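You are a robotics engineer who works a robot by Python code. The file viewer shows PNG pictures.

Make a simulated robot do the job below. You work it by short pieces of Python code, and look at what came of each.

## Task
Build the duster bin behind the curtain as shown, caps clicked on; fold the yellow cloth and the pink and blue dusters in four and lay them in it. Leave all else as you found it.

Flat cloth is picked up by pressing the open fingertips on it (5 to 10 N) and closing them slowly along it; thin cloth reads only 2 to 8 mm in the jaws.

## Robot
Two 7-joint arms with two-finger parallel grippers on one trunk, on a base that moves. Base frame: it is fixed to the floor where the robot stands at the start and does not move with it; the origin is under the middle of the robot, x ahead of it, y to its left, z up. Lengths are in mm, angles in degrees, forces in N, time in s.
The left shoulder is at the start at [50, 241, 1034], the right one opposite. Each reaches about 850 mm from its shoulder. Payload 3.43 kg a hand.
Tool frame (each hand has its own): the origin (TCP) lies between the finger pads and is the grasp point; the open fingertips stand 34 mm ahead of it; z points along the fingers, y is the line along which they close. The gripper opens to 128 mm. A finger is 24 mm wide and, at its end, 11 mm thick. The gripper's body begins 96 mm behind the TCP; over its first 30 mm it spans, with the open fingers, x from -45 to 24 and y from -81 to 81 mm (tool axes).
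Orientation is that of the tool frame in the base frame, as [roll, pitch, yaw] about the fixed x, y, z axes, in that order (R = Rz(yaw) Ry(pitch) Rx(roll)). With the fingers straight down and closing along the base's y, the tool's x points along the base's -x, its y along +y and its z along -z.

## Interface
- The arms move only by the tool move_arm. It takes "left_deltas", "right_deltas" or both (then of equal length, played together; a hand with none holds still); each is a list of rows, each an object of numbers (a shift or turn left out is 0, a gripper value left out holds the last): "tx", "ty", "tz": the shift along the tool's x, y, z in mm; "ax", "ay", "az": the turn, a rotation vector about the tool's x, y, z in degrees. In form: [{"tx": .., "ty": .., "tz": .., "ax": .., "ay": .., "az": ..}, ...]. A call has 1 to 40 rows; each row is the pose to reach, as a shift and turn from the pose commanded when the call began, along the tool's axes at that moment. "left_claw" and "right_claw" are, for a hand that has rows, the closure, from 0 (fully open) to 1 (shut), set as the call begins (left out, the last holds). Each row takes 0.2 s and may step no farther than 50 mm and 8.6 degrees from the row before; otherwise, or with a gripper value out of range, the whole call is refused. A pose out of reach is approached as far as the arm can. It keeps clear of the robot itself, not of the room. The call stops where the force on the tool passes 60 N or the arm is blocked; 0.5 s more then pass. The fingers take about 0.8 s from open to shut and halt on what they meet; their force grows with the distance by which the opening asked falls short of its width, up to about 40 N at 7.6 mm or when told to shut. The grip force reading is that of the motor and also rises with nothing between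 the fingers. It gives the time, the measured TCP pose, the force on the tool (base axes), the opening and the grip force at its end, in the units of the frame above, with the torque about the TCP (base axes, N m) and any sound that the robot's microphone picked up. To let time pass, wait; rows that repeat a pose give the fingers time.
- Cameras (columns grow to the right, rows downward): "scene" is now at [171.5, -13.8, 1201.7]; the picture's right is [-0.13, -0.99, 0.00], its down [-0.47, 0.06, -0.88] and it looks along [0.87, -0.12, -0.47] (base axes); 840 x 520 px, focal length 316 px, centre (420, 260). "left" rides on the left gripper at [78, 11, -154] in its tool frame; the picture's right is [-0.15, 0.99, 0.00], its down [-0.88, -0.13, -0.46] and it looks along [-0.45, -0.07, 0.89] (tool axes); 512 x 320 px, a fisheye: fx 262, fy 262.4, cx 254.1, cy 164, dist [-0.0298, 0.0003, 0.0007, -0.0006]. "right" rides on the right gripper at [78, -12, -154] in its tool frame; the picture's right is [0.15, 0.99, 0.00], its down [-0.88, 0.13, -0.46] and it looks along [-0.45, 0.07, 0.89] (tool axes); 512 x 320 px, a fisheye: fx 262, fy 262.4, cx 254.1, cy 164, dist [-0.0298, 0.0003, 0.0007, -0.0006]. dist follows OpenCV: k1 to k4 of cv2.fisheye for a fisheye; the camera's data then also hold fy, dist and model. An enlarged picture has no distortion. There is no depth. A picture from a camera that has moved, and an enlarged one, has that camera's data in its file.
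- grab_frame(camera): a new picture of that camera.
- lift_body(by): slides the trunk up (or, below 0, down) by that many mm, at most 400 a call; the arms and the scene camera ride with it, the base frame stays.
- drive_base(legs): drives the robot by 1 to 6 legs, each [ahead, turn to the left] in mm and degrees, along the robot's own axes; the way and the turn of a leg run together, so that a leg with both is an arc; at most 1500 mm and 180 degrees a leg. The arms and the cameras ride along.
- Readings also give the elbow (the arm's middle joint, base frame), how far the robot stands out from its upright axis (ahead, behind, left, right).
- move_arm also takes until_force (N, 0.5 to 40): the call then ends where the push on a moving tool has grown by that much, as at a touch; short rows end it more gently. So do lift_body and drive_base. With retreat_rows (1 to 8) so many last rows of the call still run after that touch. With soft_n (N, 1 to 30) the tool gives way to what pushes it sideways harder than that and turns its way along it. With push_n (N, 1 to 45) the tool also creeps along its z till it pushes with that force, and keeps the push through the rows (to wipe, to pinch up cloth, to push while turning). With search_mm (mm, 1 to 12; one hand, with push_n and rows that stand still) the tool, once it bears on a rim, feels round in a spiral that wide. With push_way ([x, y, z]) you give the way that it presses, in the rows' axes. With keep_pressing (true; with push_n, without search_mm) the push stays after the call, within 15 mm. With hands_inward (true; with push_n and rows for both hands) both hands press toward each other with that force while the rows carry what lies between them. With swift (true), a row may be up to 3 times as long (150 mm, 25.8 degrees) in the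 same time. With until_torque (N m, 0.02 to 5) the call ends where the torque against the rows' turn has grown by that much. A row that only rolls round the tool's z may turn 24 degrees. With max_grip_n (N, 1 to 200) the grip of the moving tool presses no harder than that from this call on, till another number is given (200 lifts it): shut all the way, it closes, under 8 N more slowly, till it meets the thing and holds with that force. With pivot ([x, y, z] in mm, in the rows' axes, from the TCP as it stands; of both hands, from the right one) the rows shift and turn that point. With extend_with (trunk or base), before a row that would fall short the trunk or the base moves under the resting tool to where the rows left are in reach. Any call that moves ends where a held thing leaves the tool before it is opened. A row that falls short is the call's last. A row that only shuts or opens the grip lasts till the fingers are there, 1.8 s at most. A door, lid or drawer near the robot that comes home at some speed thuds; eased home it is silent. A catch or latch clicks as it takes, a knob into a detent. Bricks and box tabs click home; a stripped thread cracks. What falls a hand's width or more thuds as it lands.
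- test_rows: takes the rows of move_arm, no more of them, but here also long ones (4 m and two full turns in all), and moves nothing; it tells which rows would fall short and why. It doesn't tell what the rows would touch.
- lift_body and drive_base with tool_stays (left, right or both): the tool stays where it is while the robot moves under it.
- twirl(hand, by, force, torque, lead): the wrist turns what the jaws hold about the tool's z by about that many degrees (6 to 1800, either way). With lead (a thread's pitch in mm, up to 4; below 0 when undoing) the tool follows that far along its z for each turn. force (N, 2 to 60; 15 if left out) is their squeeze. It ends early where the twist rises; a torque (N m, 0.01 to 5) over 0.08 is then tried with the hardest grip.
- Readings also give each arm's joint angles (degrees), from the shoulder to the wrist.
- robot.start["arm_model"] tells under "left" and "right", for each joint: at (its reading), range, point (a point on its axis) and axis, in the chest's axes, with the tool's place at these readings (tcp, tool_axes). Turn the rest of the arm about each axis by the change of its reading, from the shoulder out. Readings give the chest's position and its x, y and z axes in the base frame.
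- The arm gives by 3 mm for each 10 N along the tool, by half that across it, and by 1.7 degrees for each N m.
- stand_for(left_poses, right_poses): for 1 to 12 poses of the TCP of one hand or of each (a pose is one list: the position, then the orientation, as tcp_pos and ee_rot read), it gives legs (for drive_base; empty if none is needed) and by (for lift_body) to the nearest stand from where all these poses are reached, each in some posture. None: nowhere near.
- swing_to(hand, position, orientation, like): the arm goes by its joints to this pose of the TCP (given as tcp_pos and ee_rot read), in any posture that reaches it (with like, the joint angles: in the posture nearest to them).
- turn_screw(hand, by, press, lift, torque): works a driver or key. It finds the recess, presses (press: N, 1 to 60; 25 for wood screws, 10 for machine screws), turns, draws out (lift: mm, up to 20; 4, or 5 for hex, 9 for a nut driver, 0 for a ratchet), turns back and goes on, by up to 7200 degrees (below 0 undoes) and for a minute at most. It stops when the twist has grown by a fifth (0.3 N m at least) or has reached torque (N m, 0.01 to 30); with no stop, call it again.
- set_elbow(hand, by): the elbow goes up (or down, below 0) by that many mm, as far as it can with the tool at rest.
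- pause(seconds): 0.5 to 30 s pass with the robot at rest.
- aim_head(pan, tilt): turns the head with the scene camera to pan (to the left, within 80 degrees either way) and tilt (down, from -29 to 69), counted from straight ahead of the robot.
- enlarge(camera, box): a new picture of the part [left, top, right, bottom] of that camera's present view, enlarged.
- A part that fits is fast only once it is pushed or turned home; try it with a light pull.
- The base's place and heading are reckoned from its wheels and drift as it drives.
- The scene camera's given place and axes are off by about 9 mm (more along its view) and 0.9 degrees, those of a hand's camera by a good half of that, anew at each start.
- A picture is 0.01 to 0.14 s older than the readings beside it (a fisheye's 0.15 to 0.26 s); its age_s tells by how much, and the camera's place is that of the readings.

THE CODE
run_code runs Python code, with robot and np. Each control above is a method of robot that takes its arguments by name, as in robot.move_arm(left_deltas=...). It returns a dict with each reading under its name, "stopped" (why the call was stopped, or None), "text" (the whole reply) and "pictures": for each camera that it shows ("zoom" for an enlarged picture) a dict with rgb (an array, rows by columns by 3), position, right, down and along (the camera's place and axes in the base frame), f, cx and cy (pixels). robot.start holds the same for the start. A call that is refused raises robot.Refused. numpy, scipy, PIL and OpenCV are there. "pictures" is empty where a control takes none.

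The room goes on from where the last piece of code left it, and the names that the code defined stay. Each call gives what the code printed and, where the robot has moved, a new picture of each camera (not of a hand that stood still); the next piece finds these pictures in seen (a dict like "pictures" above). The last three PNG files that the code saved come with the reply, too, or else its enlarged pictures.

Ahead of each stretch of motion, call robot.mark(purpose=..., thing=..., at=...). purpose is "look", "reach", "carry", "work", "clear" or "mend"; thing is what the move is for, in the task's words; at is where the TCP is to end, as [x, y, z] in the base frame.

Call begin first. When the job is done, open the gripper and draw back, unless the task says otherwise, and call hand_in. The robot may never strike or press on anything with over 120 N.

Request:
begin()

```text
The code runs in /workdir/runs/start0.
t: 0.0
left_tcp_pos: [455.9, 201.6, 958.5]
left_ee_rot: [-180.0, 0.2, -179.8]
left_force: [0.0, 0.0, 0.0]
left_moment: [0.0, 0.0, 0.0]
left_gripper_width: 128.0
left_grip_force: 0.1
left_joint angles: [118.9, 41.4, -99.9, 96.2, -67.8, 97.0, -125.6]
left_elbow: [267.1, 432.0, 1150.0]
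right_tcp_pos: [426.3, -276.6, 951.0]
right_ee_rot: [-180.0, 0.0, 180.0]
right_force: [0.0, 0.0, 0.0]
right_moment: [0.0, 0.0, 0.0]
right_gripper_width: 128.0
right_grip_force: 0.1
right_joint angles: [125.8, 54.6, -107.7, 103.9, -67.6, 96.9, -132.5]
right_elbow: [212.0, -483.0, 1143.0]
trunk travel left (down, up): [-205.0, 196.0]
robot x, y, heading: [-0.7, -2.1, 0.1]
stands out: [500.0, 280.0, 500.0, 550.0]
chest position: [0.0, -0.0, 1034.2]
chest axes: [[1.0, 0.0, 0.0], [0.0, 1.0, 0.0], [0.0, 0.0, 1.0]]
head pan, tilt: [-7.7, 28.0]
at 0 s; pictures: scene, right, left
```

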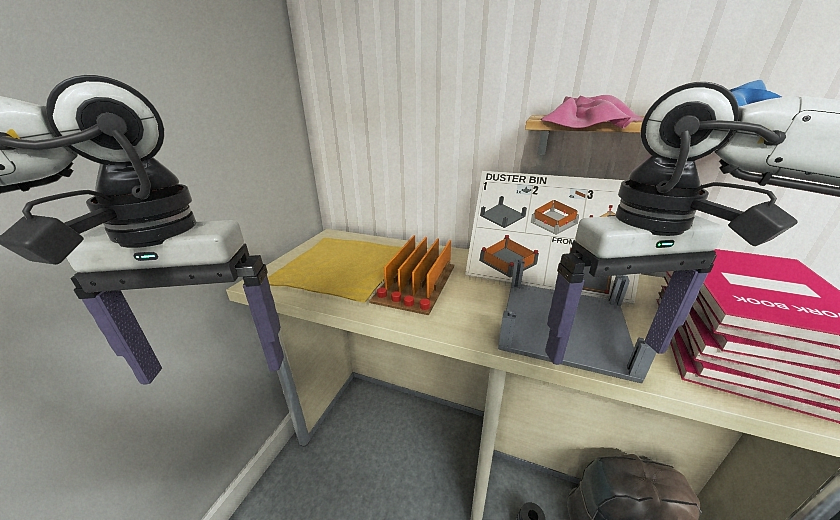

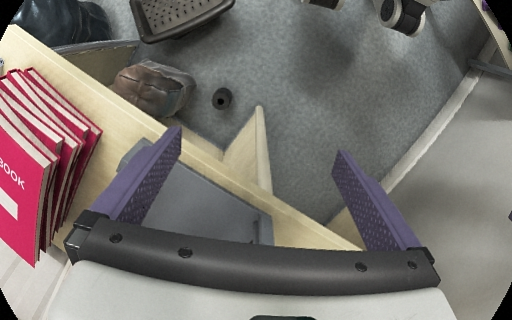

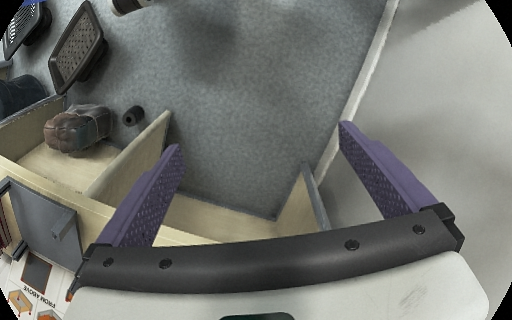

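```python
from PIL import Image
import os
print(robot.start.keys())
print(robot.start['arm_model'])
def save(p, name):
    Image.fromarray(np.asarray(p['rgb']).astype(np.uint8)).save(name)
r=robot.enlarge(camera='scene', box=[460,160,640,300]); save(r['pictures']['zoom'],'z1.png'); print({k:v for k,v in r['pictures']['zoom'].items() if k!='rgb'}, r['pictures']['zoom']['rgb'].shape)
r=robot.enlarge(camera='scene', box=[340,220,480,320]); save(r['pictures']['zoom'],'z2.png')
r=robot.enlarge(camera='scene', box=[480,240,680,400]); save(r['pictures']['zoom'],'z3.png')
```

```text
dict_keys(['stopped', 'text', 't', 'left_tcp_pos', 'left_ee_rot', 'left_force', 'left_moment', 'left_gripper_width', 'left_grip_force', 'left_joint angles', 'left_elbow', 'right_tcp_pos', 'right_ee_rot', 'right_force', 'right_moment', 'right_gripper_width', 'right_grip_force', 'right_joint angles', 'right_elbow', 'trunk travel left (down, up)', 'robot x, y, heading', 'stands out', 'chest position', 'chest axes', 'head pan, tilt', 'pictures', 'arm_model'])
{'left': {'at': [118.87, 41.45, -99.9, 96.17, -67.84, 97.02, -125.57], 'range': [[-66.0, 170.0], [-23.0, 147.0], [-147.0, 147.0], [2.0, 144.0], [-164.0, 164.0], [-115.0, 115.0], [-172.0, 172.0]], 'point': [[50.0, 176.7, 0.0], [50.0, 241.1, 0.0], [111.0, 302.7, 33.7], [266.6, 431.6, 115.5], [336.7, 365.9, 135.0], [454.9, 201.6, 160.4], [455.2, 201.6, 105.4]], 'axis': [[0.0, -1.0, 0.0], [-0.4828, 0.0, 0.8757], [-0.6564, -0.6619, -0.3619], [0.376, 0.1288, -0.9176], [-0.5797, 0.8053, -0.1245], [0.8113, 0.5846, 0.0034], [-0.0041, -0.0002, 1.0]], 'slides': [False, False, False, False, False, False, False], 'tcp': [455.9, 201.6, -75.6], 'tool_axes': [[-1.0, -0.0035, -0.0041], [-0.0035, 1.0, 0.0002], [0.0041, 0.0002, -1.0]]}, 'right': {'at': [125.76, 54.61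, -107.68, 103.85, -67.56, 96.92, -132.55], 'range': [[-66.0, 170.0], [-23.0, 147.0], [-147.0, 147.0], [2.0, 144.0], [-164.0, 164.0], [-115.0, 115.0], [-172.0, 172.0]], 'point': [[50.0, -176.8, 0.0], [50.0, -241.2, 0.0], [93.7, -317.0, 31.5], [211.8, -482.8, 109.1], [289.3, -425.8, 128.2], [426.4, -276.7, 152.8], [426.3, -276.7, 97.8]], 'axis': [[0.0, -1.0, 0.0], [0.5844, 0.0, -0.8114], [0.47, -0.8152, 0.3385], [-0.356, 0.1759, 0.9178], [0.6717, 0.7309, 0.1205], [-0.7364, 0.6766, 0.0007], [-0.0004, 0.0005, -1.0]], 'slides': [False, False, False, False, False, False, False], 'tcp': [426.2, -276.6, -83.2], 'tool_axes': [[-1.0, 0.0005, 0.0004], [0.0005, 1.0, 0.0005], [-0.0004, 0.0005, -1.0]]}}
{'position': array([ 171.5,  -13.8, 1201.7]), 'right': array([-0.1347, -0.9909,  0.    ]), 'down': array([-0.4653,  0.0632, -0.8829]), 'along': array([ 0.8749, -0.1189, -0.4696]), 'f': 1175.7, 'cx': -62.9, 'cy': 371.4, 'age_s': 0.023} (520, 840, 3)
at 0 s; pictures: z1.png, z2.png, z3.png
```

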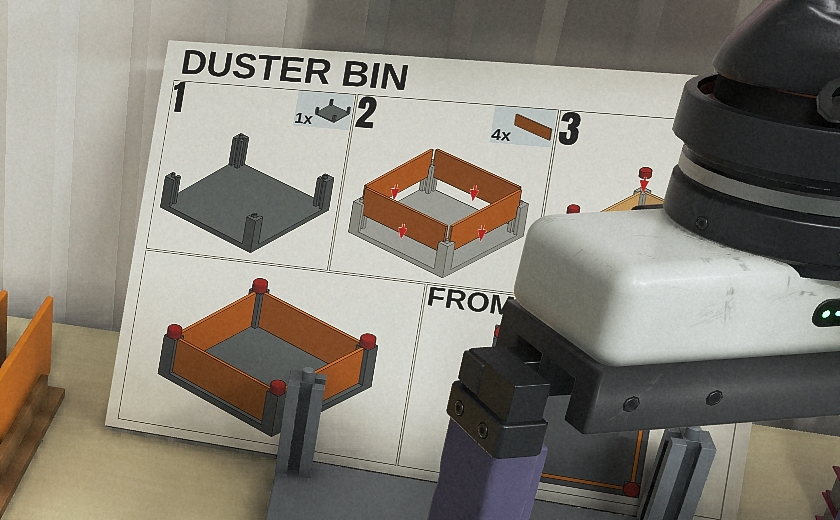

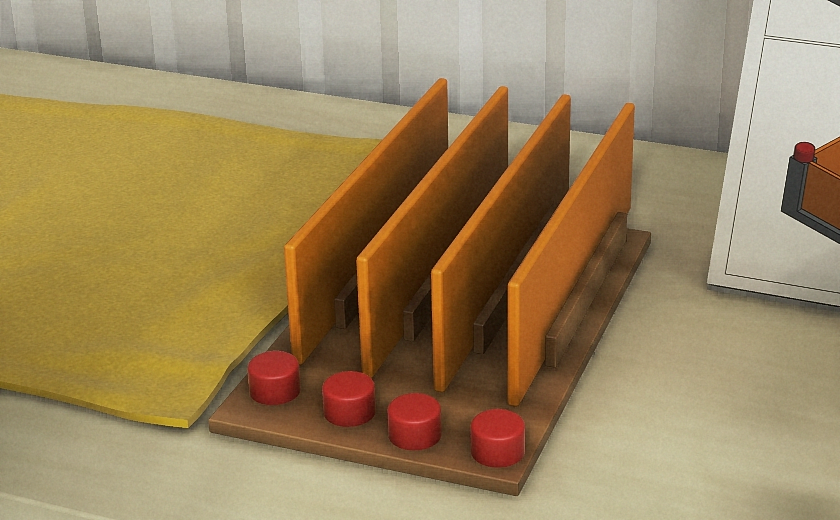

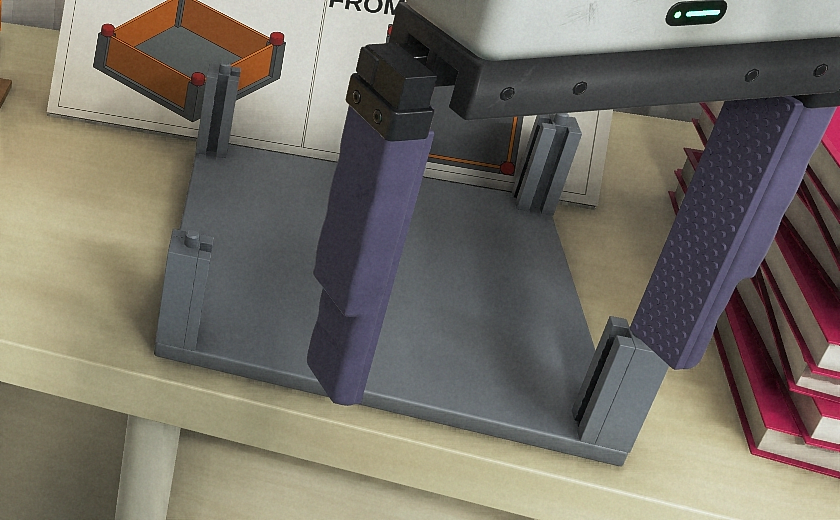

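```python
r=robot.enlarge(camera='scene', box=[510,50,820,190]); save(r['pictures']['zoom'],'z1.png')
r=robot.enlarge(camera='scene', box=[220,200,460,350]); save(r['pictures']['zoom'],'z2.png')
r=robot.enlarge(camera='scene', box=[600,220,840,440]); save(r['pictures']['zoom'],'z3.png')
```

```text
at 0 s; pictures: z1.png, z2.png, z3.png
```

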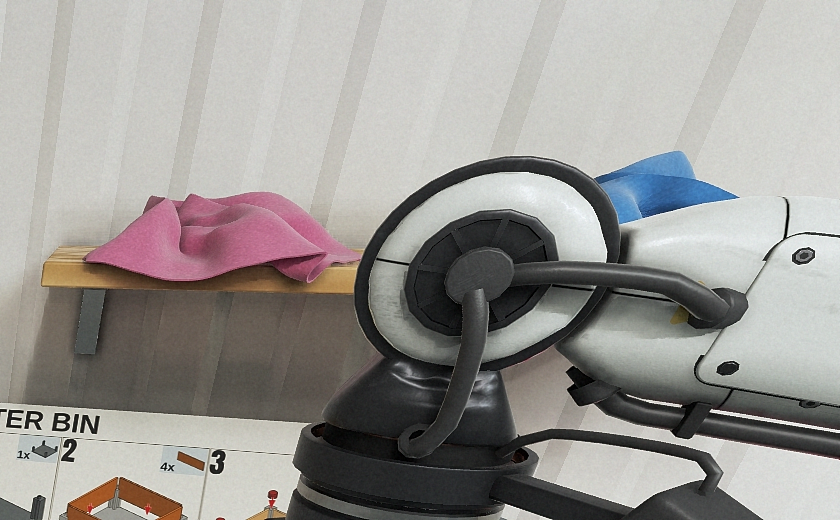

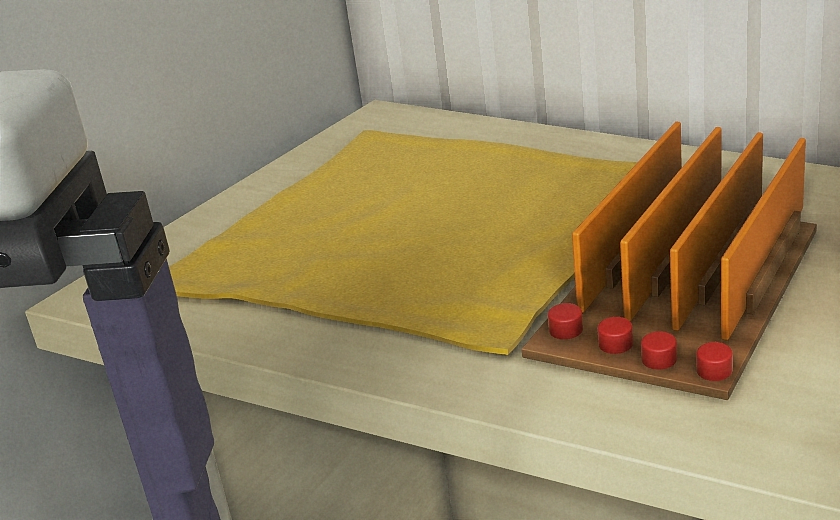

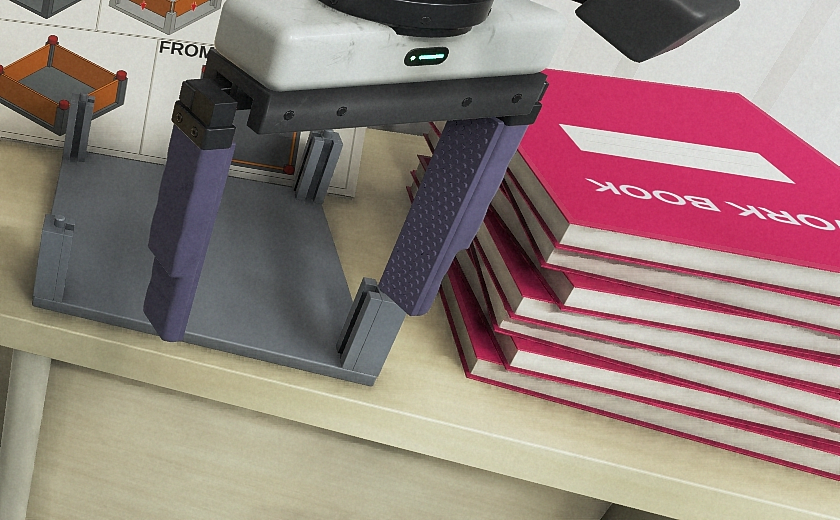

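```python
import cv2
from scipy.spatial.transform import Rotation as Rot
np.set_printoptions(precision=1, suppress=True, linewidth=150)
S0=robot.start['pictures']
for k,v in S0.items(): print(k,{a:b for a,b in v.items() if a!='rgb'})
def ray(p,u,v):
    if 'dist' in p and p.get('dist') is not None:
        K=np.array([[p['f'],0,p['cx']],[0,p.get('fy',p['f']),p['cy']],[0,0,1.]])
        xd=(u-p['cx'])/p['f']; yd=(v-p['cy'])/p.get('fy',p['f'])
        td=np.hypot(xd,yd); k=p['dist']; t=td
        for i in range(20):
            t=td/(1+k[0]*t**2+k[1]*t**4+k[2]*t**6+k[3]*t**8)
        s=np.sin(t)/max(td,1e-9)
        d=np.array([xd*s,yd*s,np.cos(t)])
    else:
        d=np.array([(u-p['cx'])/p['f'],(v-p['cy'])/p['f'],1.])
    w=d[0]*np.array(p['right'])+d[1]*np.array(p['down'])+d[2]*np.array(p['along'])
    return np.array(p['position'],float), w/np.linalg.norm(w)
def proj(p,X):
    d=np.array(X,float)-np.array(p['position'])
    c=np.array([d@np.array(p['right']),d@np.array(p['down']),d@np.array(p['along'])])
    if 'dist' in p and p.get('dist') is not None:
        r=np.hypot(c[0],c[1]); t=np.arctan2(r,c[2]); k=p['dist']
        td=t*(1+k[0]*t**2+k[1]*t**4+k[2]*t**6+k[3]*t**8)
        return np.array([p['cx']+p['f']*td*c[0]/max(r,1e-9), p['cy']+p.get('fy',p['f'])*td*c[1]/max(r,1e-9)])
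    return np.array([p['cx']+p['f']*c[0]/c[2], p['cy']+p['f']*c[1]/c[2]])
def onz(p,u,v,z):
    o,d=ray(p,u,v); return o+d*(z-o[2])/d[2]
def tri(*obs):
    A=np.zeros((3,3)); b=np.zeros(3); R=[]
    for p,u,v in obs:
        o,d=ray(p,u,v); M=np.eye(3)-np.outer(d,d); A+=M; b+=M@o; R.append((o,d))
    X=np.linalg.solve(A,b)
    return X,[round(float(np.linalg.norm(np.cross(X-o,d))),1) for o,d in R]
for k in ['left','right']:
    im=Image.fromarray(S0[k]['rgb']).resize((1280,800),Image.LANCZOS); im.save(k+'.png')
```

```text
scene {'position': array([ 171.5,  -13.8, 1201.7]), 'right': array([-0.1, -1. ,  0. ]), 'down': array([-0.5,  0.1, -0.9]), 'along': array([ 0.9, -0.1, -0.5]), 'f': 316.5, 'cx': 420.0, 'cy': 260.0, 'age_s': 0.023}
right {'position': array([ 348.7, -287.8, 1105. ]), 'right': array([-0.1,  1. , -0. ]), 'down': array([0.9, 0.1, 0.5]), 'along': array([ 0.5,  0.1, -0.9]), 'f': 262.0, 'cx': 254.1, 'cy': 164.0, 'fy': 262.4, 'dist': array([-0.,  0.,  0., -0.]), 'model': 'fisheye', 'age_s': 0.162}
left {'position': array([ 377.7,  212.9, 1111.8]), 'right': array([0.1, 1. , 0. ]), 'down': array([ 0.9, -0.1,  0.5]), 'along': array([ 0.5, -0.1, -0.9]), 'f': 262.0, 'cx': 254.1, 'cy': 164.0, 'fy': 262.4, 'dist': array([-0.,  0.,  0., -0.]), 'model': 'fisheye', 'age_s': 0.211}
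at 0 s; pictures: left.png, right.png
```

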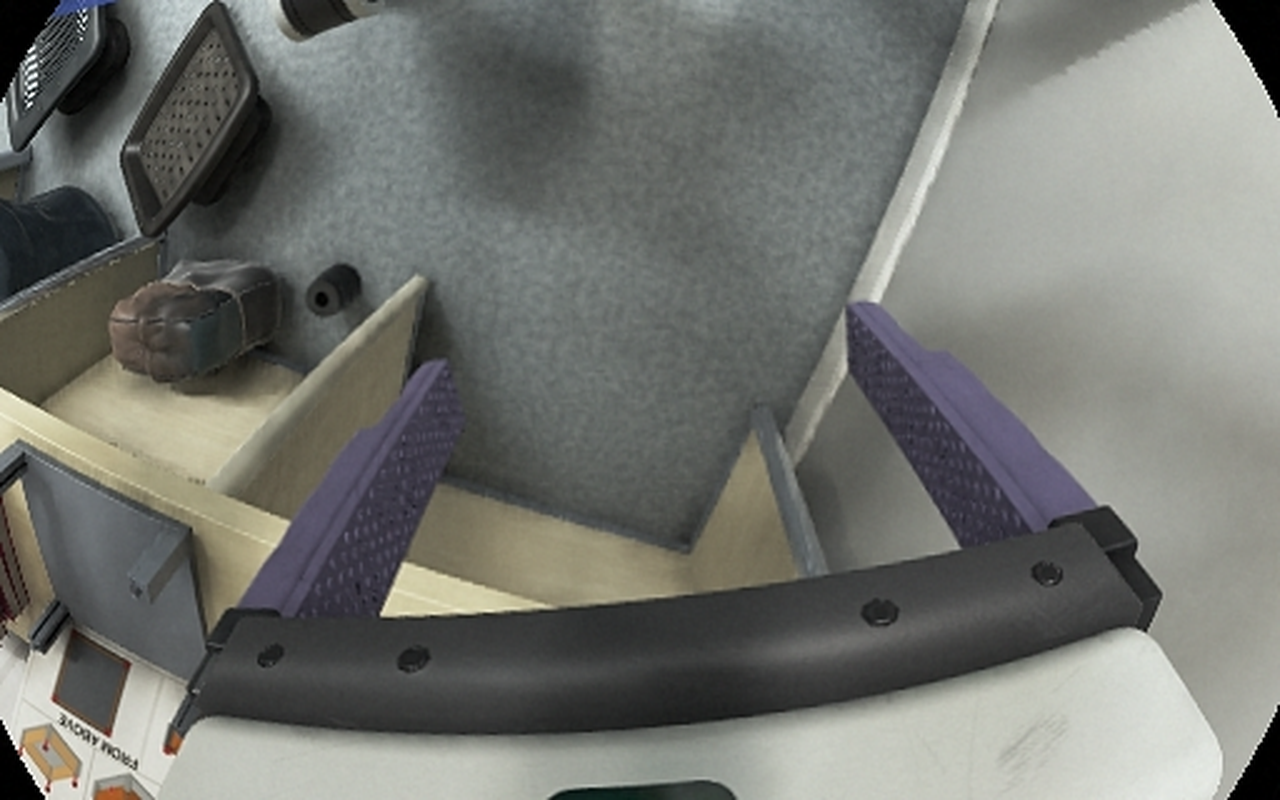

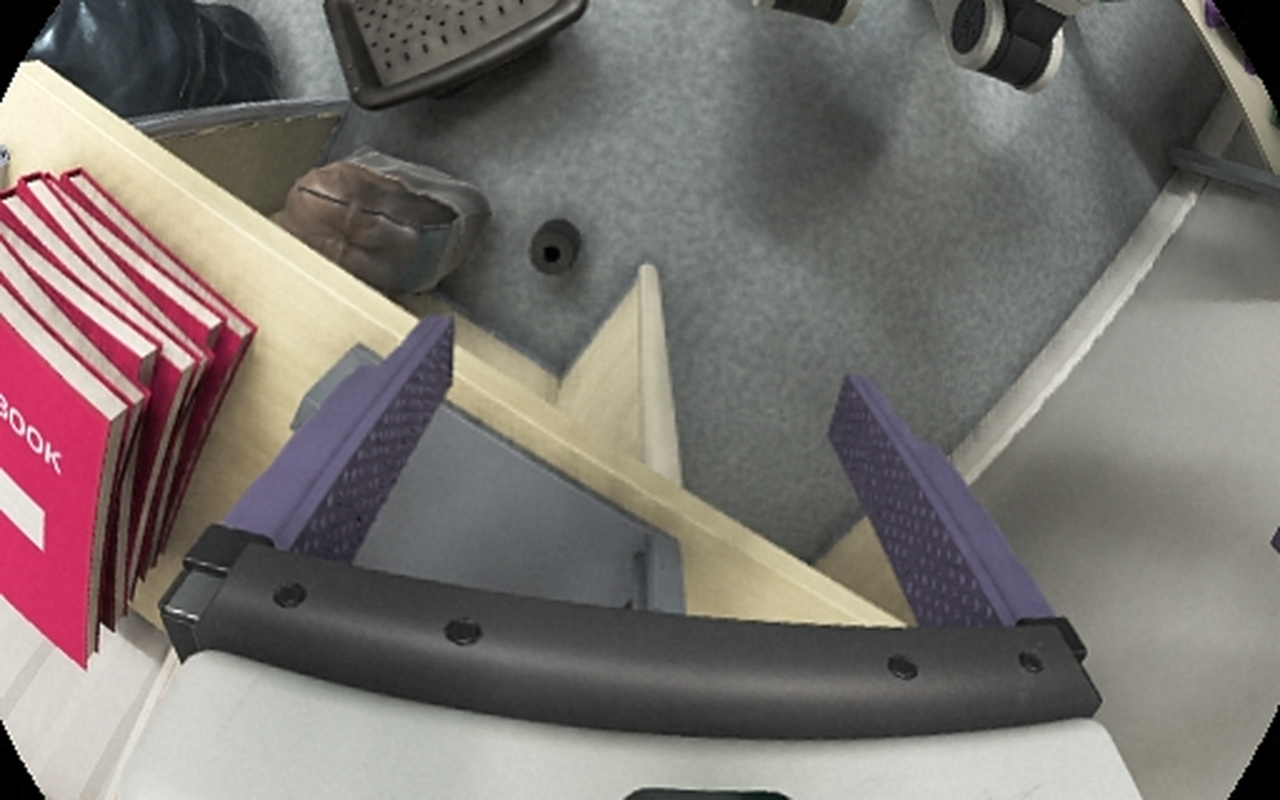

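```python
sc,L,R=S0['scene'],S0['left'],S0['right']
print(tri((sc,499,348),(L,76,210),(R,272,216)))
print(tri((sc,643,381),(L,8,176),(R,144,137)))
print(tri((sc,683,378),(R,102,131)))
for z in [720,740,760]:
    print(z)
    for n,(u,v) in dict(deskFL=(227,290),deskBL=(327,229),edge=(840,443),edge2=(500,360),tray1=(369,300),tray2=(429,313),tray3=(453,264),y1=(268,284),y2=(364,300),y3=(324,238),y4=(400,247),sheetL=(466,275)).items():
        print('  ',n,onz(sc,u,v,z))
```

```text
(array([ 622.1, -222. ,  748.6]), [11.9, 7.3, 6.5])
(array([ 510.9, -446.9,  743.7]), [12.5, 6.3, 7.0])
(array([ 489.6, -501.1,  776.3]), [4.6, 4.6])
720
   deskFL [966.3 414.  720. ]
   deskBL [1378.6  195.   720. ]
   edge [ 381.4 -700.5  720. ]
   edge2 [ 618.  -238.6  720. ]
   tray1 [865.9  26.6 720. ]
   tray2 [ 790.3 -120.3  720. ]
   tray3 [1028.1 -235.7  720. ]
   y1 [983.4 311.  720. ]
   y2 [867.7  39.6 720. ]
   y3 [1290.2  195.4  720. ]
   y4 [1174.8  -79.3  720. ]
   sheetL [ 956.3 -258.6  720. ]
740
   deskFL [933.3 396.2 740. ]
   deskBL [1328.5  186.3  740. ]
   edge [ 372.7 -672.   740. ]
   edge2 [ 599.5 -229.3  740. ]
   tray1 [837.1  24.9 740. ]
   tray2 [ 764.6 -115.9  740. ]
   tray3 [ 992.6 -226.4  740. ]
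   y1 [949.7 297.5 740. ]
   y2 [838.8  37.4 740. ]
   y3 [1243.8  186.7  740. ]
   y4 [1133.1  -76.5  740. ]
   sheetL [ 923.7 -248.4  740. ]
760
   deskFL [900.3 378.4 760. ]
   deskBL [1278.3  177.7  760. ]
   edge [ 364.  -643.5  760. ]
   edge2 [ 580.9 -220.   760. ]
   tray1 [808.2  23.3 760. ]
   tray2 [ 738.9 -111.4  760. ]
   tray3 [ 957.  -217.2  760. ]
   y1 [915.9 284.  760. ]
   y2 [809.8  35.2 760. ]
   y3 [1197.3  178.   760. ]
   y4 [1091.4  -73.8  760. ]
   sheetL [ 891.1 -238.3  760. ]
at 0 s; pictures: none, as the robot has not moved
```

```python
robot.mark(purpose='look', thing='curtain and room', at=[426,-277,951])
r=robot.aim_head(pan=-75, tilt=25); print(r['text'])
pR=robot.grab_frame(camera='scene')['pictures']['scene']; save(pR,'pR.png')
r=robot.aim_head(pan=75, tilt=25)
pL=robot.grab_frame(camera='scene')['pictures']['scene']; save(pL,'pL.png')
```

```text
t: 1.8
left_tcp_pos: [455.9, 201.6, 958.5]
left_ee_rot: [-180.0, 0.2, -179.8]
left_force: [0.0, 0.0, 0.2]
left_moment: [0.01, -0.01, 0.0]
left_gripper_width: 128.0
left_grip_force: 0.0
left_joint angles: [118.9, 41.4, -99.9, 96.2, -67.8, 97.0, -125.6]
left_elbow: [267.1, 432.0, 1150.0]
right_tcp_pos: [426.3, -276.6, 951.0]
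right_ee_rot: [-180.0, 0.0, 180.0]
right_force: [0.0, -0.1, -0.1]
right_moment: [0.02, 0.01, 0.0]
right_gripper_width: 128.0
right_grip_force: 0.0
right_joint angles: [125.8, 54.6, -107.7, 103.9, -67.6, 96.9, -132.5]
right_elbow: [212.0, -483.0, 1143.0]
trunk travel left (down, up): [-205.0, 196.0]
robot x, y, heading: [-0.7, -2.1, 0.1]
stands out: [500.0, 280.0, 500.0, 550.0]
chest position: [0.0, -0.0, 1034.2]
chest axes: [[1.0, 0.0, 0.0], [0.0, 1.0, 0.0], [0.0, 0.0, 1.0]]
head pan, tilt: [-74.9, 24.9]
at 5 s; pictures: scene, pR.png, pL.png
```

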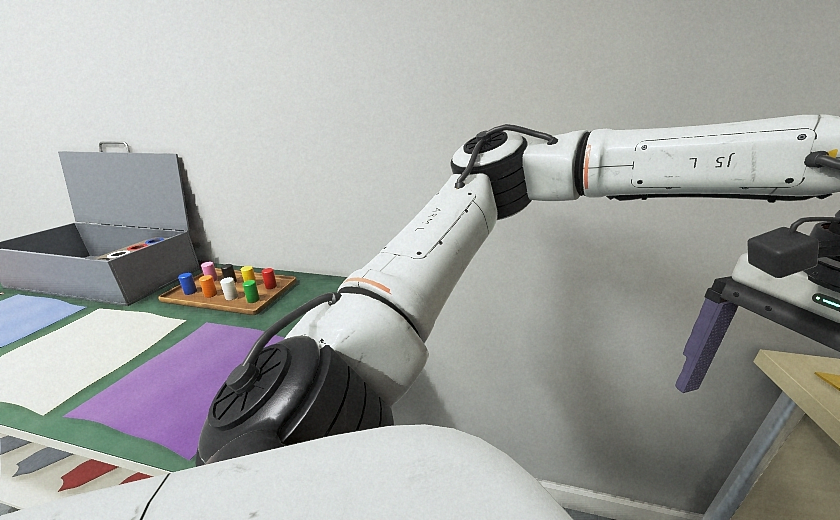

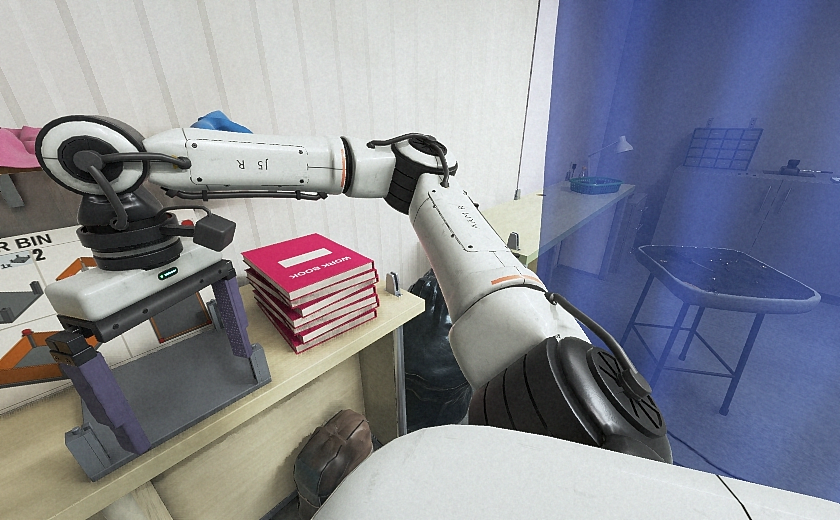

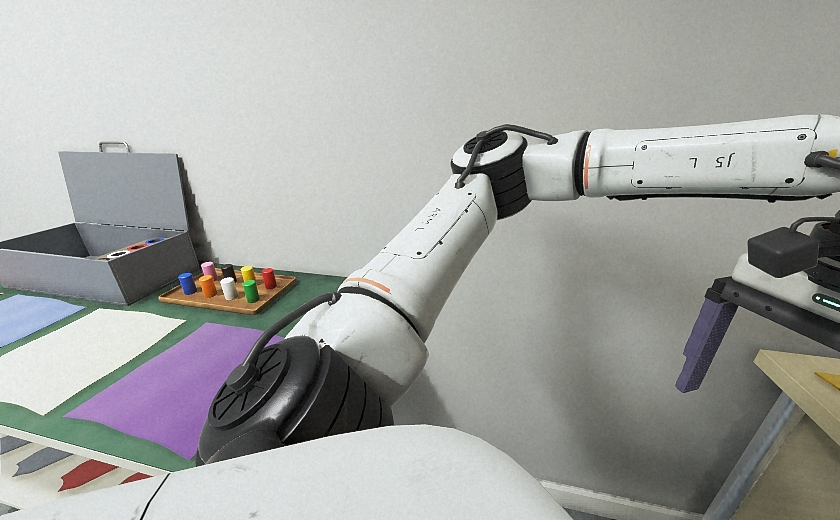

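```python
r=robot.enlarge(camera='scene', box=[0,240,400,520]); save(r['pictures']['zoom'],'z1.png')
print({k:v for k,v in pL.items() if k!='rgb'})
for n,(u,v,z) in dict(wall1=(545,492,0),wall2=(690,520,0),deskFL=(756,350,740),deskFLb=(755,360,740),green1=(345,277,740),green2=(175,470,740),green3=(0,425,740)).items():
    print(n,onz(pL,u,v,z))
print(tri((pL,760,349),(sc,227,290)))
for n,(u,v,z) in dict(deskFR=(425,300,740),base_fr=(270,380,740),base_fl=(92,481,740),books=(297,353,740),books2=(378,318,740),curt=(700,490,0),stool=(725,413,0)).items():
    print(n,onz(pR,u,v,z))
print(tri((pR,270,381),(sc,643,382)),tri((pR,92,481),(sc,499,349)))
```

```text
{'position': array([  97. ,  100.2, 1207.2]), 'right': array([ 1. , -0.3,  0. ]), 'down': array([-0.1, -0.4, -0.9]), 'along': array([ 0.2,  0.9, -0.4]), 'f': 316.5, 'cx': 420.0, 'cy': 260.0, 'age_s': 0.035}
wall1 [694.  627.6   0. ]
wall2 [1100.8  430.5    0. ]
deskFL [943.1 432.6 740. ]
deskFLb [904.6 411.2 740. ]
green1 [  98.6 1010.2  740. ]
green2 [-169.7  468.9  740. ]
green3 [-478.9  627.6  740. ]
(array([1090.9,  482.8,  655.5]), [10.2, 10.2])
deskFR [ 276.9 -822.2  740. ]
base_fr [ 494.8 -465.5  740. ]
base_fl [ 610.7 -243.   740. ]
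books [ 490.  -545.2  740. ]
books2 [ 370.2 -709.8  740. ]
curt [ -683.3 -1004.9     0. ]
stool [ -953.2 -1404.9     0. ]
(array([ 544. , -508.5,  689.3]), [6.5, 6.5]) (array([ 680.7, -263.2,  681.7]), [4.2, 4.2])
at 5 s; pictures: z1.png
```

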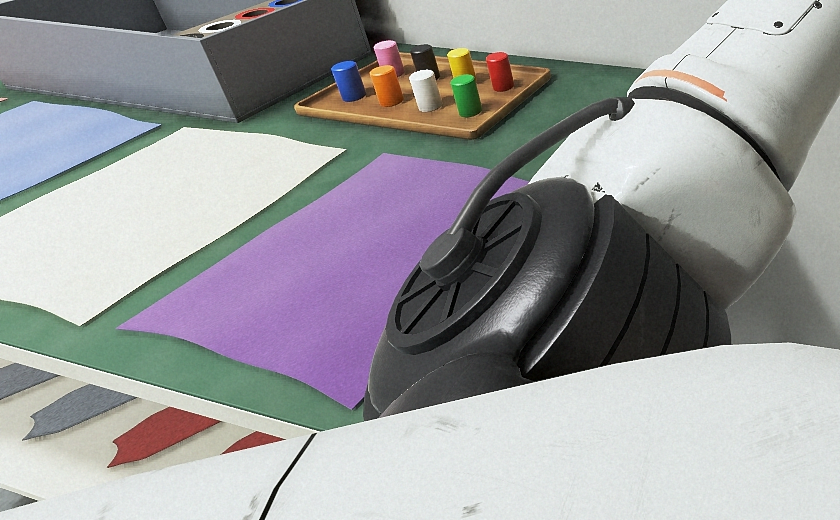

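```python
r=robot.enlarge(camera='right', box=[250,0,512,140]); zr=r['pictures']['zoom']; save(zr,'z1.png'); print({k:v for k,v in zr.items() if k!='rgb'})
print(onz(R,415,36,30),onz(R,380,15,30),onz(R,335,10,30),onz(L,118,16,30))
TH=np.radians(-27.3)
def uv(X,th=None):
    th=TH if th is None else th
    return np.array([X[0]*np.cos(th)+X[1]*np.sin(th), -X[0]*np.sin(th)+X[1]*np.cos(th), X[2]])
print('divider foot',uv(onz(R,259,106,0)),uv(onz(L,168,110,0)),uv(onz(R,224,151,0)))
print('left foot',uv(onz(L,304,162,0)),uv(onz(L,275,220,0)),uv(onz(sc,303,446,0)),uv(onz(sc,352,376,0)))
print('wall',uv(onz(L,342,118,0)),uv(onz(L,387,0,0)),uv(onz(R,470,70,0)))
print('green leg',uv(onz(R,470,63,0)))
print('footrest',uv(onz(R,146,42,100)),uv(onz(R,234,3,100)),uv(onz(L,60,93,100)),uv(onz(L,88,2,100)), tri((R,146,42),(L,60,93)),tri((R,234,3),(L,88,2)))
print('cyl',uv(tri((R,221,101),(L,129,119))[0]))
for u_ in [900,950,1000,1050]:
    o,d=ray(sc,527,126); a=uv(o); b=uv(d); print('shelf', a+b*(u_-a[0])/b[0])
for u_ in [1050,1080,1110]:
    o,d=ray(sc,541,152); a=uv(o); b=uv(d); print('bracket', a+b*(u_-a[0])/b[0])
print(uv(onz(sc,327,229,740)),uv(onz(sc,227,290,740)),uv(onz(sc,466,275,740)))
```

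```text
{'position': array([ 348.7, -287.8, 1105. ]), 'right': array([-0.1,  1. , -0. ]), 'down': array([0.9, 0.1, 0.5]), 'along': array([ 0.5,  0.1, -0.9]), 'f': 236.7, 'cx': 4.1, 'cy': 507.5, 'age_s': 0.175}
[139.2 421.3  30. ] [107.9 220.1  30. ] [150.5  15.   30. ] [ 130.1 -350.9   30. ]
divider foot [660.5  87.5   0. ] [649.8  91.5   0. ] [928.1  81.6   0. ]
left foot [693.1 775.8   0. ] [1071.3  773.8    0. ] [703.6 736.9   0. ] [1064.5  733.7    0. ]
wall [424.5 856.1   0. ] [-188.   841.5    0. ] [-257.6  856.5    0. ]
green leg [-285.4  827.9    0. ]
footrest [ 670.8 -456.7  100. ] [ 363.2 -243.9  100. ] [ 676.4 -477.6  100. ] [ 228. -396.  100.] (array([ 383.4, -695.5,  142. ]), [1.6, 1.6]) (array([ 169.1, -337. ,  313.9]), [75.4, 75.4])
cyl [714.1 -63.1  80.4]
shelf [ 900.    94.9 1139. ]
shelf [ 950.    96.9 1134.8]
shelf [1000.    98.8 1130.5]
shelf [1050.   100.7 1126.3]
bracket [1050.    57.6 1066.7]
bracket [1080.    57.3 1062.1]
bracket [1110.    57.  1057.6]
[1095.   774.9  740. ] [647.6 780.1 740. ] [934.8 202.9 740. ]
at 5 s; pictures: z1.png
```

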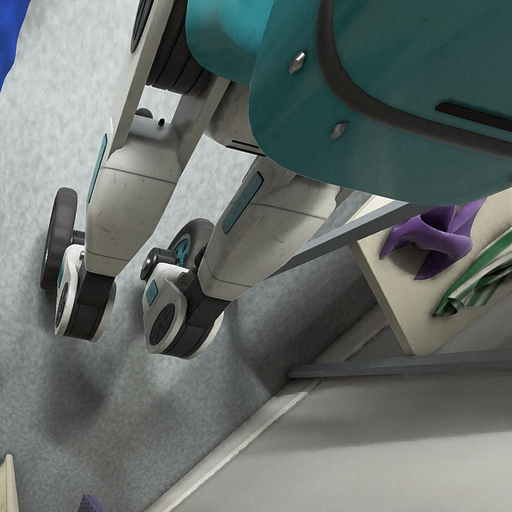

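```python
r=robot.enlarge(camera='left', box=[40,0,220,130]); zl=r['pictures']['zoom']; save(zl,'z1.png')
r=robot.enlarge(camera='right', box=[100,0,300,120]); zr2=r['pictures']['zoom']; save(zr2,'z2.png')
print(zl['rgb'].shape, zr2['rgb'].shape)
print(tri((R,335,10),(L,118,16)), tri((R,320,8),(L,128,12)))
print(onz(zr,50,285,0),onz(zr,190,300,0), onz(zr,60,188,200))
```

```text
(512, 512, 3) (512, 512, 3)
(array([ 234.5, -113.4,  485.8]), [0.1, 0.1]) (array([ 217.2, -128.1,  390.2]), [5.2, 5.2])
[   9.3 -174.1    0. ] [-24.9 336.7   0. ] [-115.3 -213.4  200. ]
at 5 s; pictures: z1.png, z2.png
```

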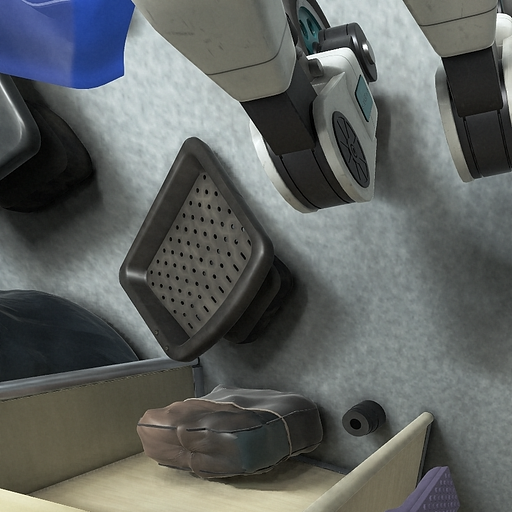

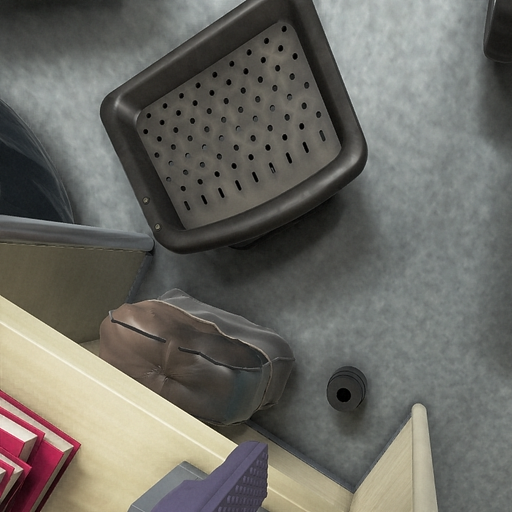

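```python
for a,b in [((180,360),(165,252)),((272,250),(367,165)),((120,272),(101,103)),((355,425),(344,395))]:
    X,e=tri((zl,*a),(zr2,*b)); print(uv(X),e)
def xy(U,th=None):
    th=TH if th is None else th
    return np.array([U[0]*np.cos(th)-U[1]*np.sin(th), U[0]*np.sin(th)+U[1]*np.cos(th), U[2]])
def pose(U,yaw): return list(xy(U))+[-180,0,180-27.3+yaw]
P=[pose([880,370,800],0),pose([880,260,880],0),pose([780,75,880],0),pose([780,-155,800],0),pose([890,-40,880],-90),pose([665,-40,800],-90)]
r=robot.stand_for(left_poses=P); print(r['text'])
r=robot.stand_for(left_poses=P[:3]); print(r['text'])
```

```text
[ 673.  -449.1  132.5] [3.8, 3.8]
[ 365.4 -231.4  152.1] [4.6, 4.6]
[ 555.  -684.    -5.9] [2.2, 2.2]
[717.  -61.6  87.2] [0.1, 0.1]
legs: [[0.0, -18.4], [237.2, 0.0], [0.0, -71.6]]
by: 0.0
legs: [[0.0, -18.4], [237.2, 0.0], [0.0, -41.6]]
by: 0.0
at 5 s; pictures: scene
```

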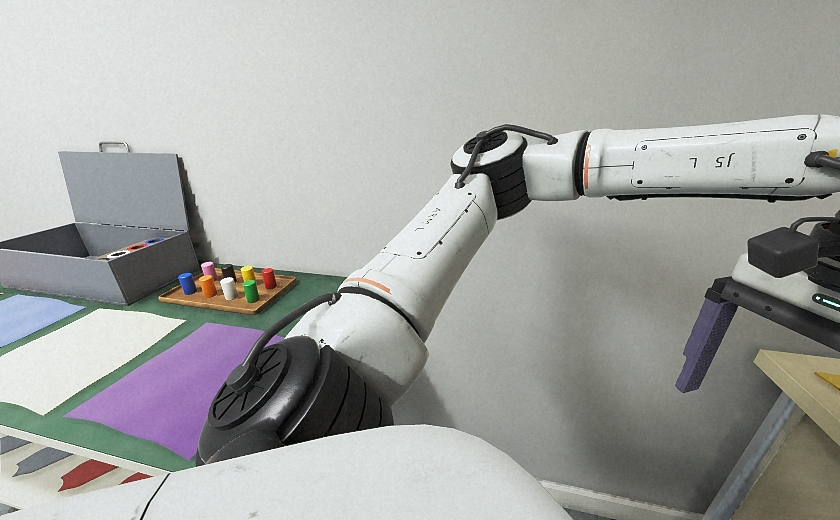

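```python
X,e=tri((sc,725,316),(R,44,167),(pR,291,293)); print('book top',uv(X),e)
X,e=tri((R,34,266),(pR,241,252)); print('book top far',uv(X),e)
r=robot.enlarge(camera='left', box=[0,200,120,320]); zl2=r['pictures']['zoom']; save(zl2,'z1.png')
r=robot.enlarge(camera='right', box=[0,180,140,320]); zr3=r['pictures']['zoom']; save(zr3,'z2.png')
# shelf seen in two head views
X,e=tri((sc,566,136),(pR,566,136)) if False else (None,None)
for u_ in [880,920,960,1000]:
    o,d=ray(pR,15,172); a=uv(o); b=uv(d); print('shelf pR', a+b*(u_-a[0])/b[0])
    o,d=ray(sc,640,129); a=uv(o); b=uv(d); print('shelf sc', a+b*(u_-a[0])/b[0])
```

```text
book top [ 726.5 -275.   862.1] [8.3, 13.4, 13.1]
book top far [1916.8 -546.4  514.9] [11.3, 11.3]
shelf pR [ 880.     3.6 1129.8]
shelf sc [ 880.  -103.7 1141.5]
shelf pR [ 920.     6.2 1125.7]
shelf sc [ 920.  -113.2 1138.2]
shelf pR [ 960.     8.7 1121.5]
shelf sc [ 960.  -122.6 1134.8]
shelf pR [1000.    11.3 1117.4]
shelf sc [1000.  -132.  1131.5]
at 5 s; pictures: z1.png, z2.png
```

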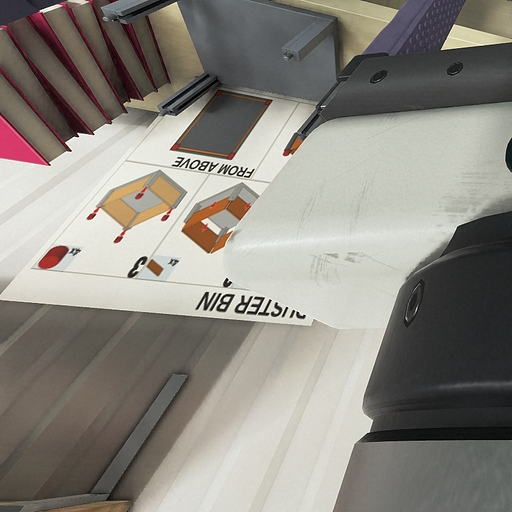

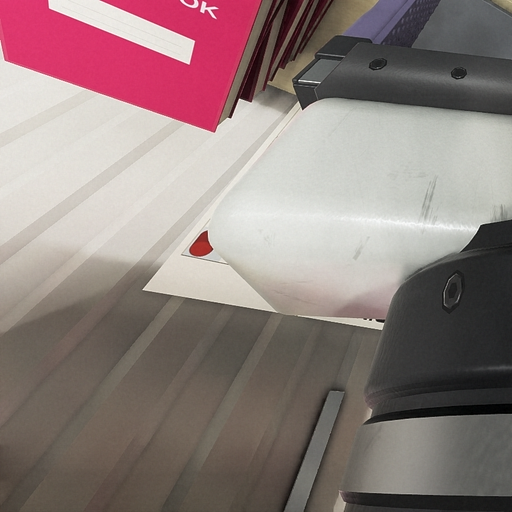

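```python
X,e=tri((zl2,181,375),(zr3,336,391),(sc,541,152)); print('bracket bottom',uv(X),e)
X,e=tri((zl2,181,375),(zr3,336,391)); print('bracket bottom',uv(X),e)
X,e=tri((zl2,0,300),(zr3,143,290)); print('sheet top right',uv(X),e)
X,e=tri((zl2,312,325),(sc,476,171)); print('sheet top left',uv(X),e)
X,e=tri((zl2,131,501),(sc,527,130)); print('shelf back left?',uv(X),e)
print(zl2['f'],zl2['cx'],zl2['cy'],zl2['along'])
AM=robot.start['arm_model']
def fk(side,q,full=False):
    m=AM[side]; T=np.eye(4); pts=[]; axs=[]
    for i in range(7):
        a=np.array(m['axis'][i]); a=a/np.linalg.norm(a); p=np.array(m['point'][i])
        pts.append(T[:3,:3]@p+T[:3,3]); axs.append(T[:3,:3]@a)
        Rm=Rot.from_rotvec(a*np.radians(q[i]-m['at'][i])).as_matrix()
        Ti=np.eye(4); Ti[:3,:3]=Rm; Ti[:3,3]=p-Rm@p
        T=T@Ti
    P=T[:3,:3]@np.array(m['tcp'])+T[:3,3]; Rr=T[:3,:3]@np.array(m['tool_axes']).T
    return (P,Rr,np.array(pts),np.array(axs)) if full else (P,Rr)
print(fk('left',AM['left']['at']))
print(Rot.from_euler('xyz',robot.start['left_ee_rot'],degrees=True).as_matrix().round(4).tolist(), np.array(AM['left']['tool_axes']).T.tolist())
```

```text
bracket bottom [1127.8   66.4 1056. ] [5.0, 6.1, 9.6]
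bracket bottom [1126.9   71.6 1056.7] [2.3, 2.3]
sheet top right [1088.5 -201.3 1007.5] [1.9, 1.9]
sheet top left [1078.4  224.1 1005.3] [4.1, 4.1]
shelf back left? [1115.1  106.7 1124.2] [14.1, 14.1]
257.1 551.2 -39.6 [ 0.5 -0.1 -0.9]
(array([455.9, 201.6, -75.6]), array([[-1., -0.,  0.],
       [-0.,  1.,  0.],
       [-0.,  0., -1.]]))
[[-1.0, -0.0035, 0.0035], [-0.0035, 1.0, 0.0], [-0.0035, -0.0, -1.0]] [[-1.0, -0.0035, 0.0041], [-0.0035, 1.0, 0.0002], [-0.0041, 0.0002, -1.0]]
at 5 s; pictures: none, as the robot has not moved
```

```python
def onu(p,u,v,U,ax=0):
    o,d=ray(p,u,v); a=uv(o); b=uv(d); return a+b*(U-a[ax])/b[ax]
B=onu(sc,529.6,115.1,1125); print(B, uv(onz(sc,525.1,121.4,B[2])))
print('corner',onu(sc,287,0,1125),onu(sc,323,225,1125))
print('wall floor',[uv(onz(L,*p,0)) for p in [(340,116),(386,0),(316,168)]],[uv(onz(R,*p,0)) for p in [(470,70),(382,181)]], [uv(onz(sc,*p,0)) for p in [(290,443),(229,519)]])
r=robot.enlarge(camera='left', box=[0,250,70,320]); zl3=r['pictures']['zoom']; save(zl3,'z1.png')
r=robot.enlarge(camera='right', box=[0,250,70,320]); zr4=r['pictures']['zoom']; save(zr4,'z2.png')
```

```text
[1125.   101.1 1146.8] [ 911.3  100.5 1146.8]
corner [1125.   818.3 1435.9] [1125.   813.5  739.9]
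wall floor [array([419.4, 842.6,   0. ]), array([-185.1,  836.9,    0. ]), array([703.3, 846.8,   0. ])] [array([-257.6,  856.5,    0. ]), array([581.2, 855.9,   0. ])] [array([696.6, 791.9,   0. ]), array([428.8, 807.9,   0. ])]
at 5 s; pictures: z1.png, z2.png
```

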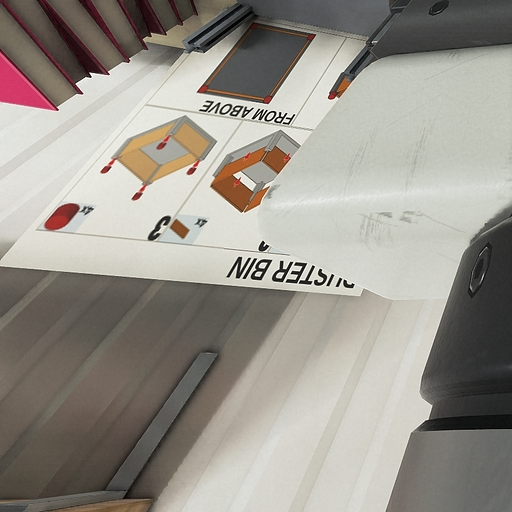

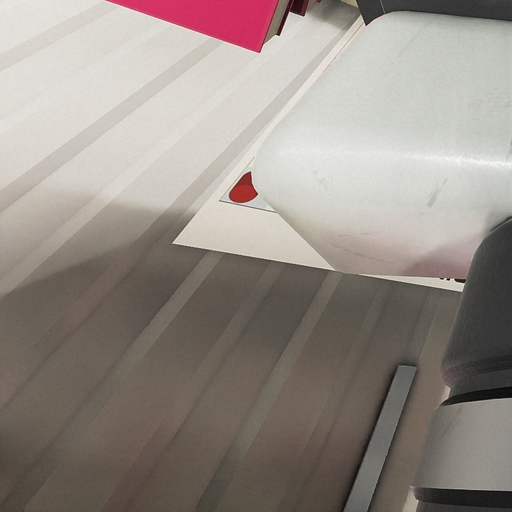

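```python
def sim_legs(legs,p=(0,0),h=27.3):
    p=np.array(p,float)
    for d,t in legs:
        c=d*(np.sin(np.radians(t/2))/np.radians(t/2) if t else 1); a=np.radians(h+t/2)
        p=p+c*np.array([np.cos(a),np.sin(a)]); h+=t
    return p,h
legs=[[265,12],[160,-39.3]]
print(sim_legs(legs))
robot.mark(purpose='reach', thing='duster bin kit on the desk', at=list(xy([796,-77,951])))
robot.aim_head(pan=-15, tilt=42)
r=robot.drive_base(legs=legs); print(r['text'])
```

```text
(array([368.8, 198. ]), 0.0)
t: 10.4
left_tcp_pos: [909.8, -40.0, 958.4]
left_ee_rot: [180.0, 0.2, 151.3]
left_force: [0.4, 0.0, -1.3]
left_moment: [-0.06, 0.15, 0.01]
left_gripper_width: 128.0
left_grip_force: 0.0
left_joint angles: [118.8, 41.5, -99.9, 96.1, -67.9, 97.1, -125.6]
left_elbow: [855.0, 252.0, 1149.0]
right_tcp_pos: [652.7, -444.8, 951.1]
right_ee_rot: [179.9, 0.0, 151.1]
right_force: [-1.4, -0.2, 0.1]
right_moment: [-0.17, -0.25, 0.27]
right_gripper_width: 128.0
right_grip_force: 0.1
right_joint angles: [125.7, 54.6, -107.6, 103.8, -67.6, 97.0, -132.6]
right_elbow: [365.0, -522.0, 1143.0]
trunk travel left (down, up): [-205.0, 196.0]
robot x, y, heading: [411.6, 3.7, -28.9]
stands out: [500.0, 280.0, 500.0, 550.0]
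chest position: [412.7, 3.2, 1034.2]
chest axes: [[0.8759, -0.4825, 0.0003], [0.4825, 0.8759, -0.0002], [-0.0002, 0.0003, 1.0]]
head pan, tilt: [-15.1, 42.0]
at 10 s; pictures: scene, right, left
```

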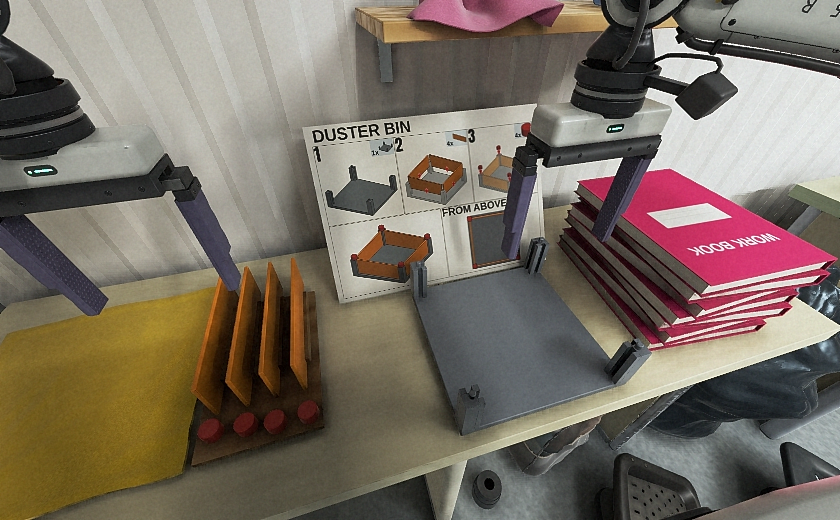

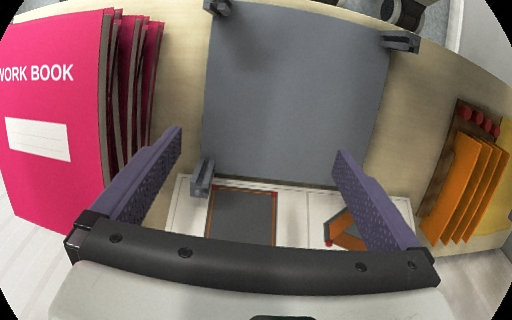

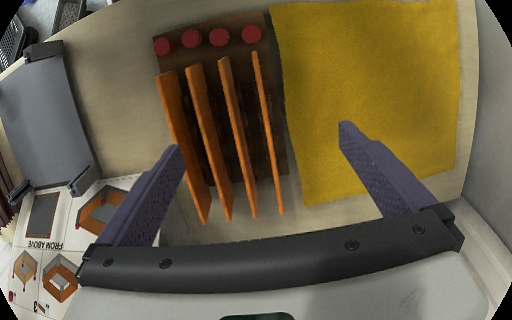

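```python
Z={}
STATE={}
def upd(r):
    for k,v in r.items():
        if k not in('pictures','text'): STATE[k]=v
    return r
upd(r)
def Rof(e): return Rot.from_euler('xyz',e,degrees=True).as_matrix()
def tcp(side): return np.array(STATE[side+'_tcp_pos'],float), Rof(STATE[side+'_ee_rot'])
def zoom(name,cam,box,fn=None,show=True):
    p=dict(robot.enlarge(camera=cam,box=[int(b) for b in box])['pictures']['zoom']); p['cam']=cam
    p['tools']={s:tcp(s) for s in('left','right')}
    Z[name]=p
    if show: save(p,fn or name+'.png')
    return p
def keep(name,cam,p=None):
    p=dict(p if p is not None else robot.grab_frame(camera=cam)['pictures'][cam]); p['cam']=cam; p['tools']={s:tcp(s) for s in('left','right')}; Z[name]=p; return p
for c in ['scene','left','right']: keep('A_'+c,c)
zoom('sheet','scene',[290,95,560,310])
zoom('a_s1','scene',[400,220,660,440])
zoom('a_r1','right',[180,0,430,210])
```

```text
at 10 s; pictures: sheet.png, a_s1.png, a_r1.png
```

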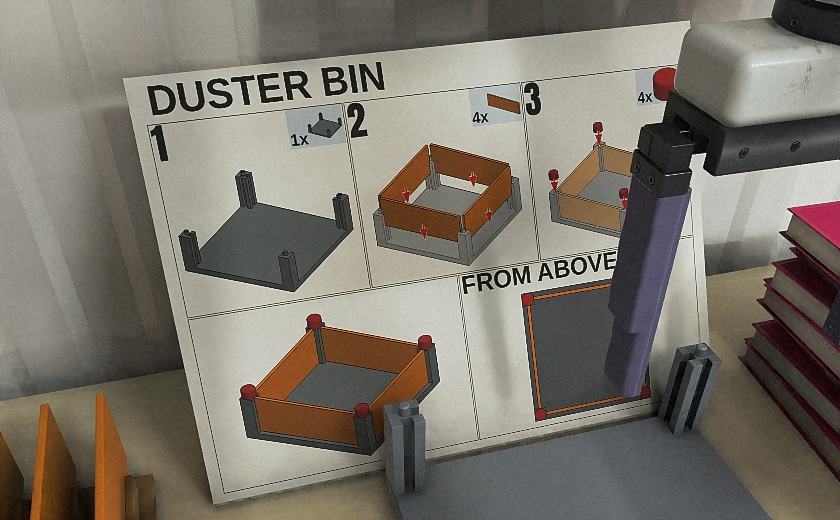

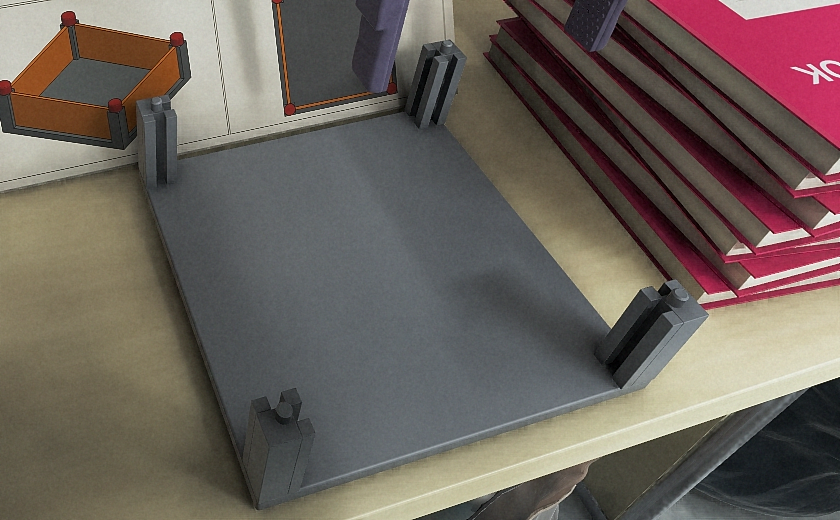

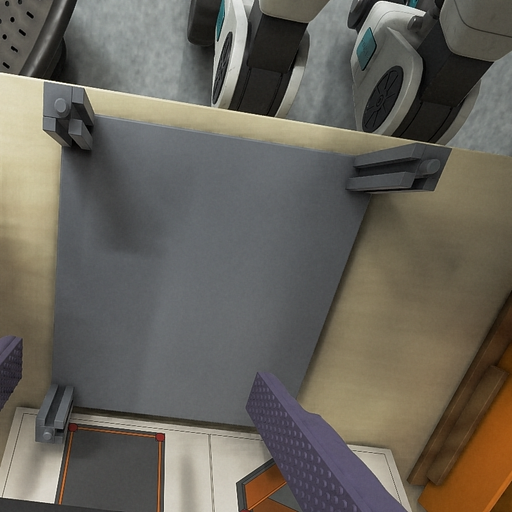

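```python
zoom('a_sFL','scene',[405,365,545,452]); zoom('a_sFR','scene',[560,320,700,407]); zoom('a_sB','scene',[405,222,555,312])
```

```text
at 10 s; pictures: a_sFL.png, a_sFR.png, a_sB.png
```

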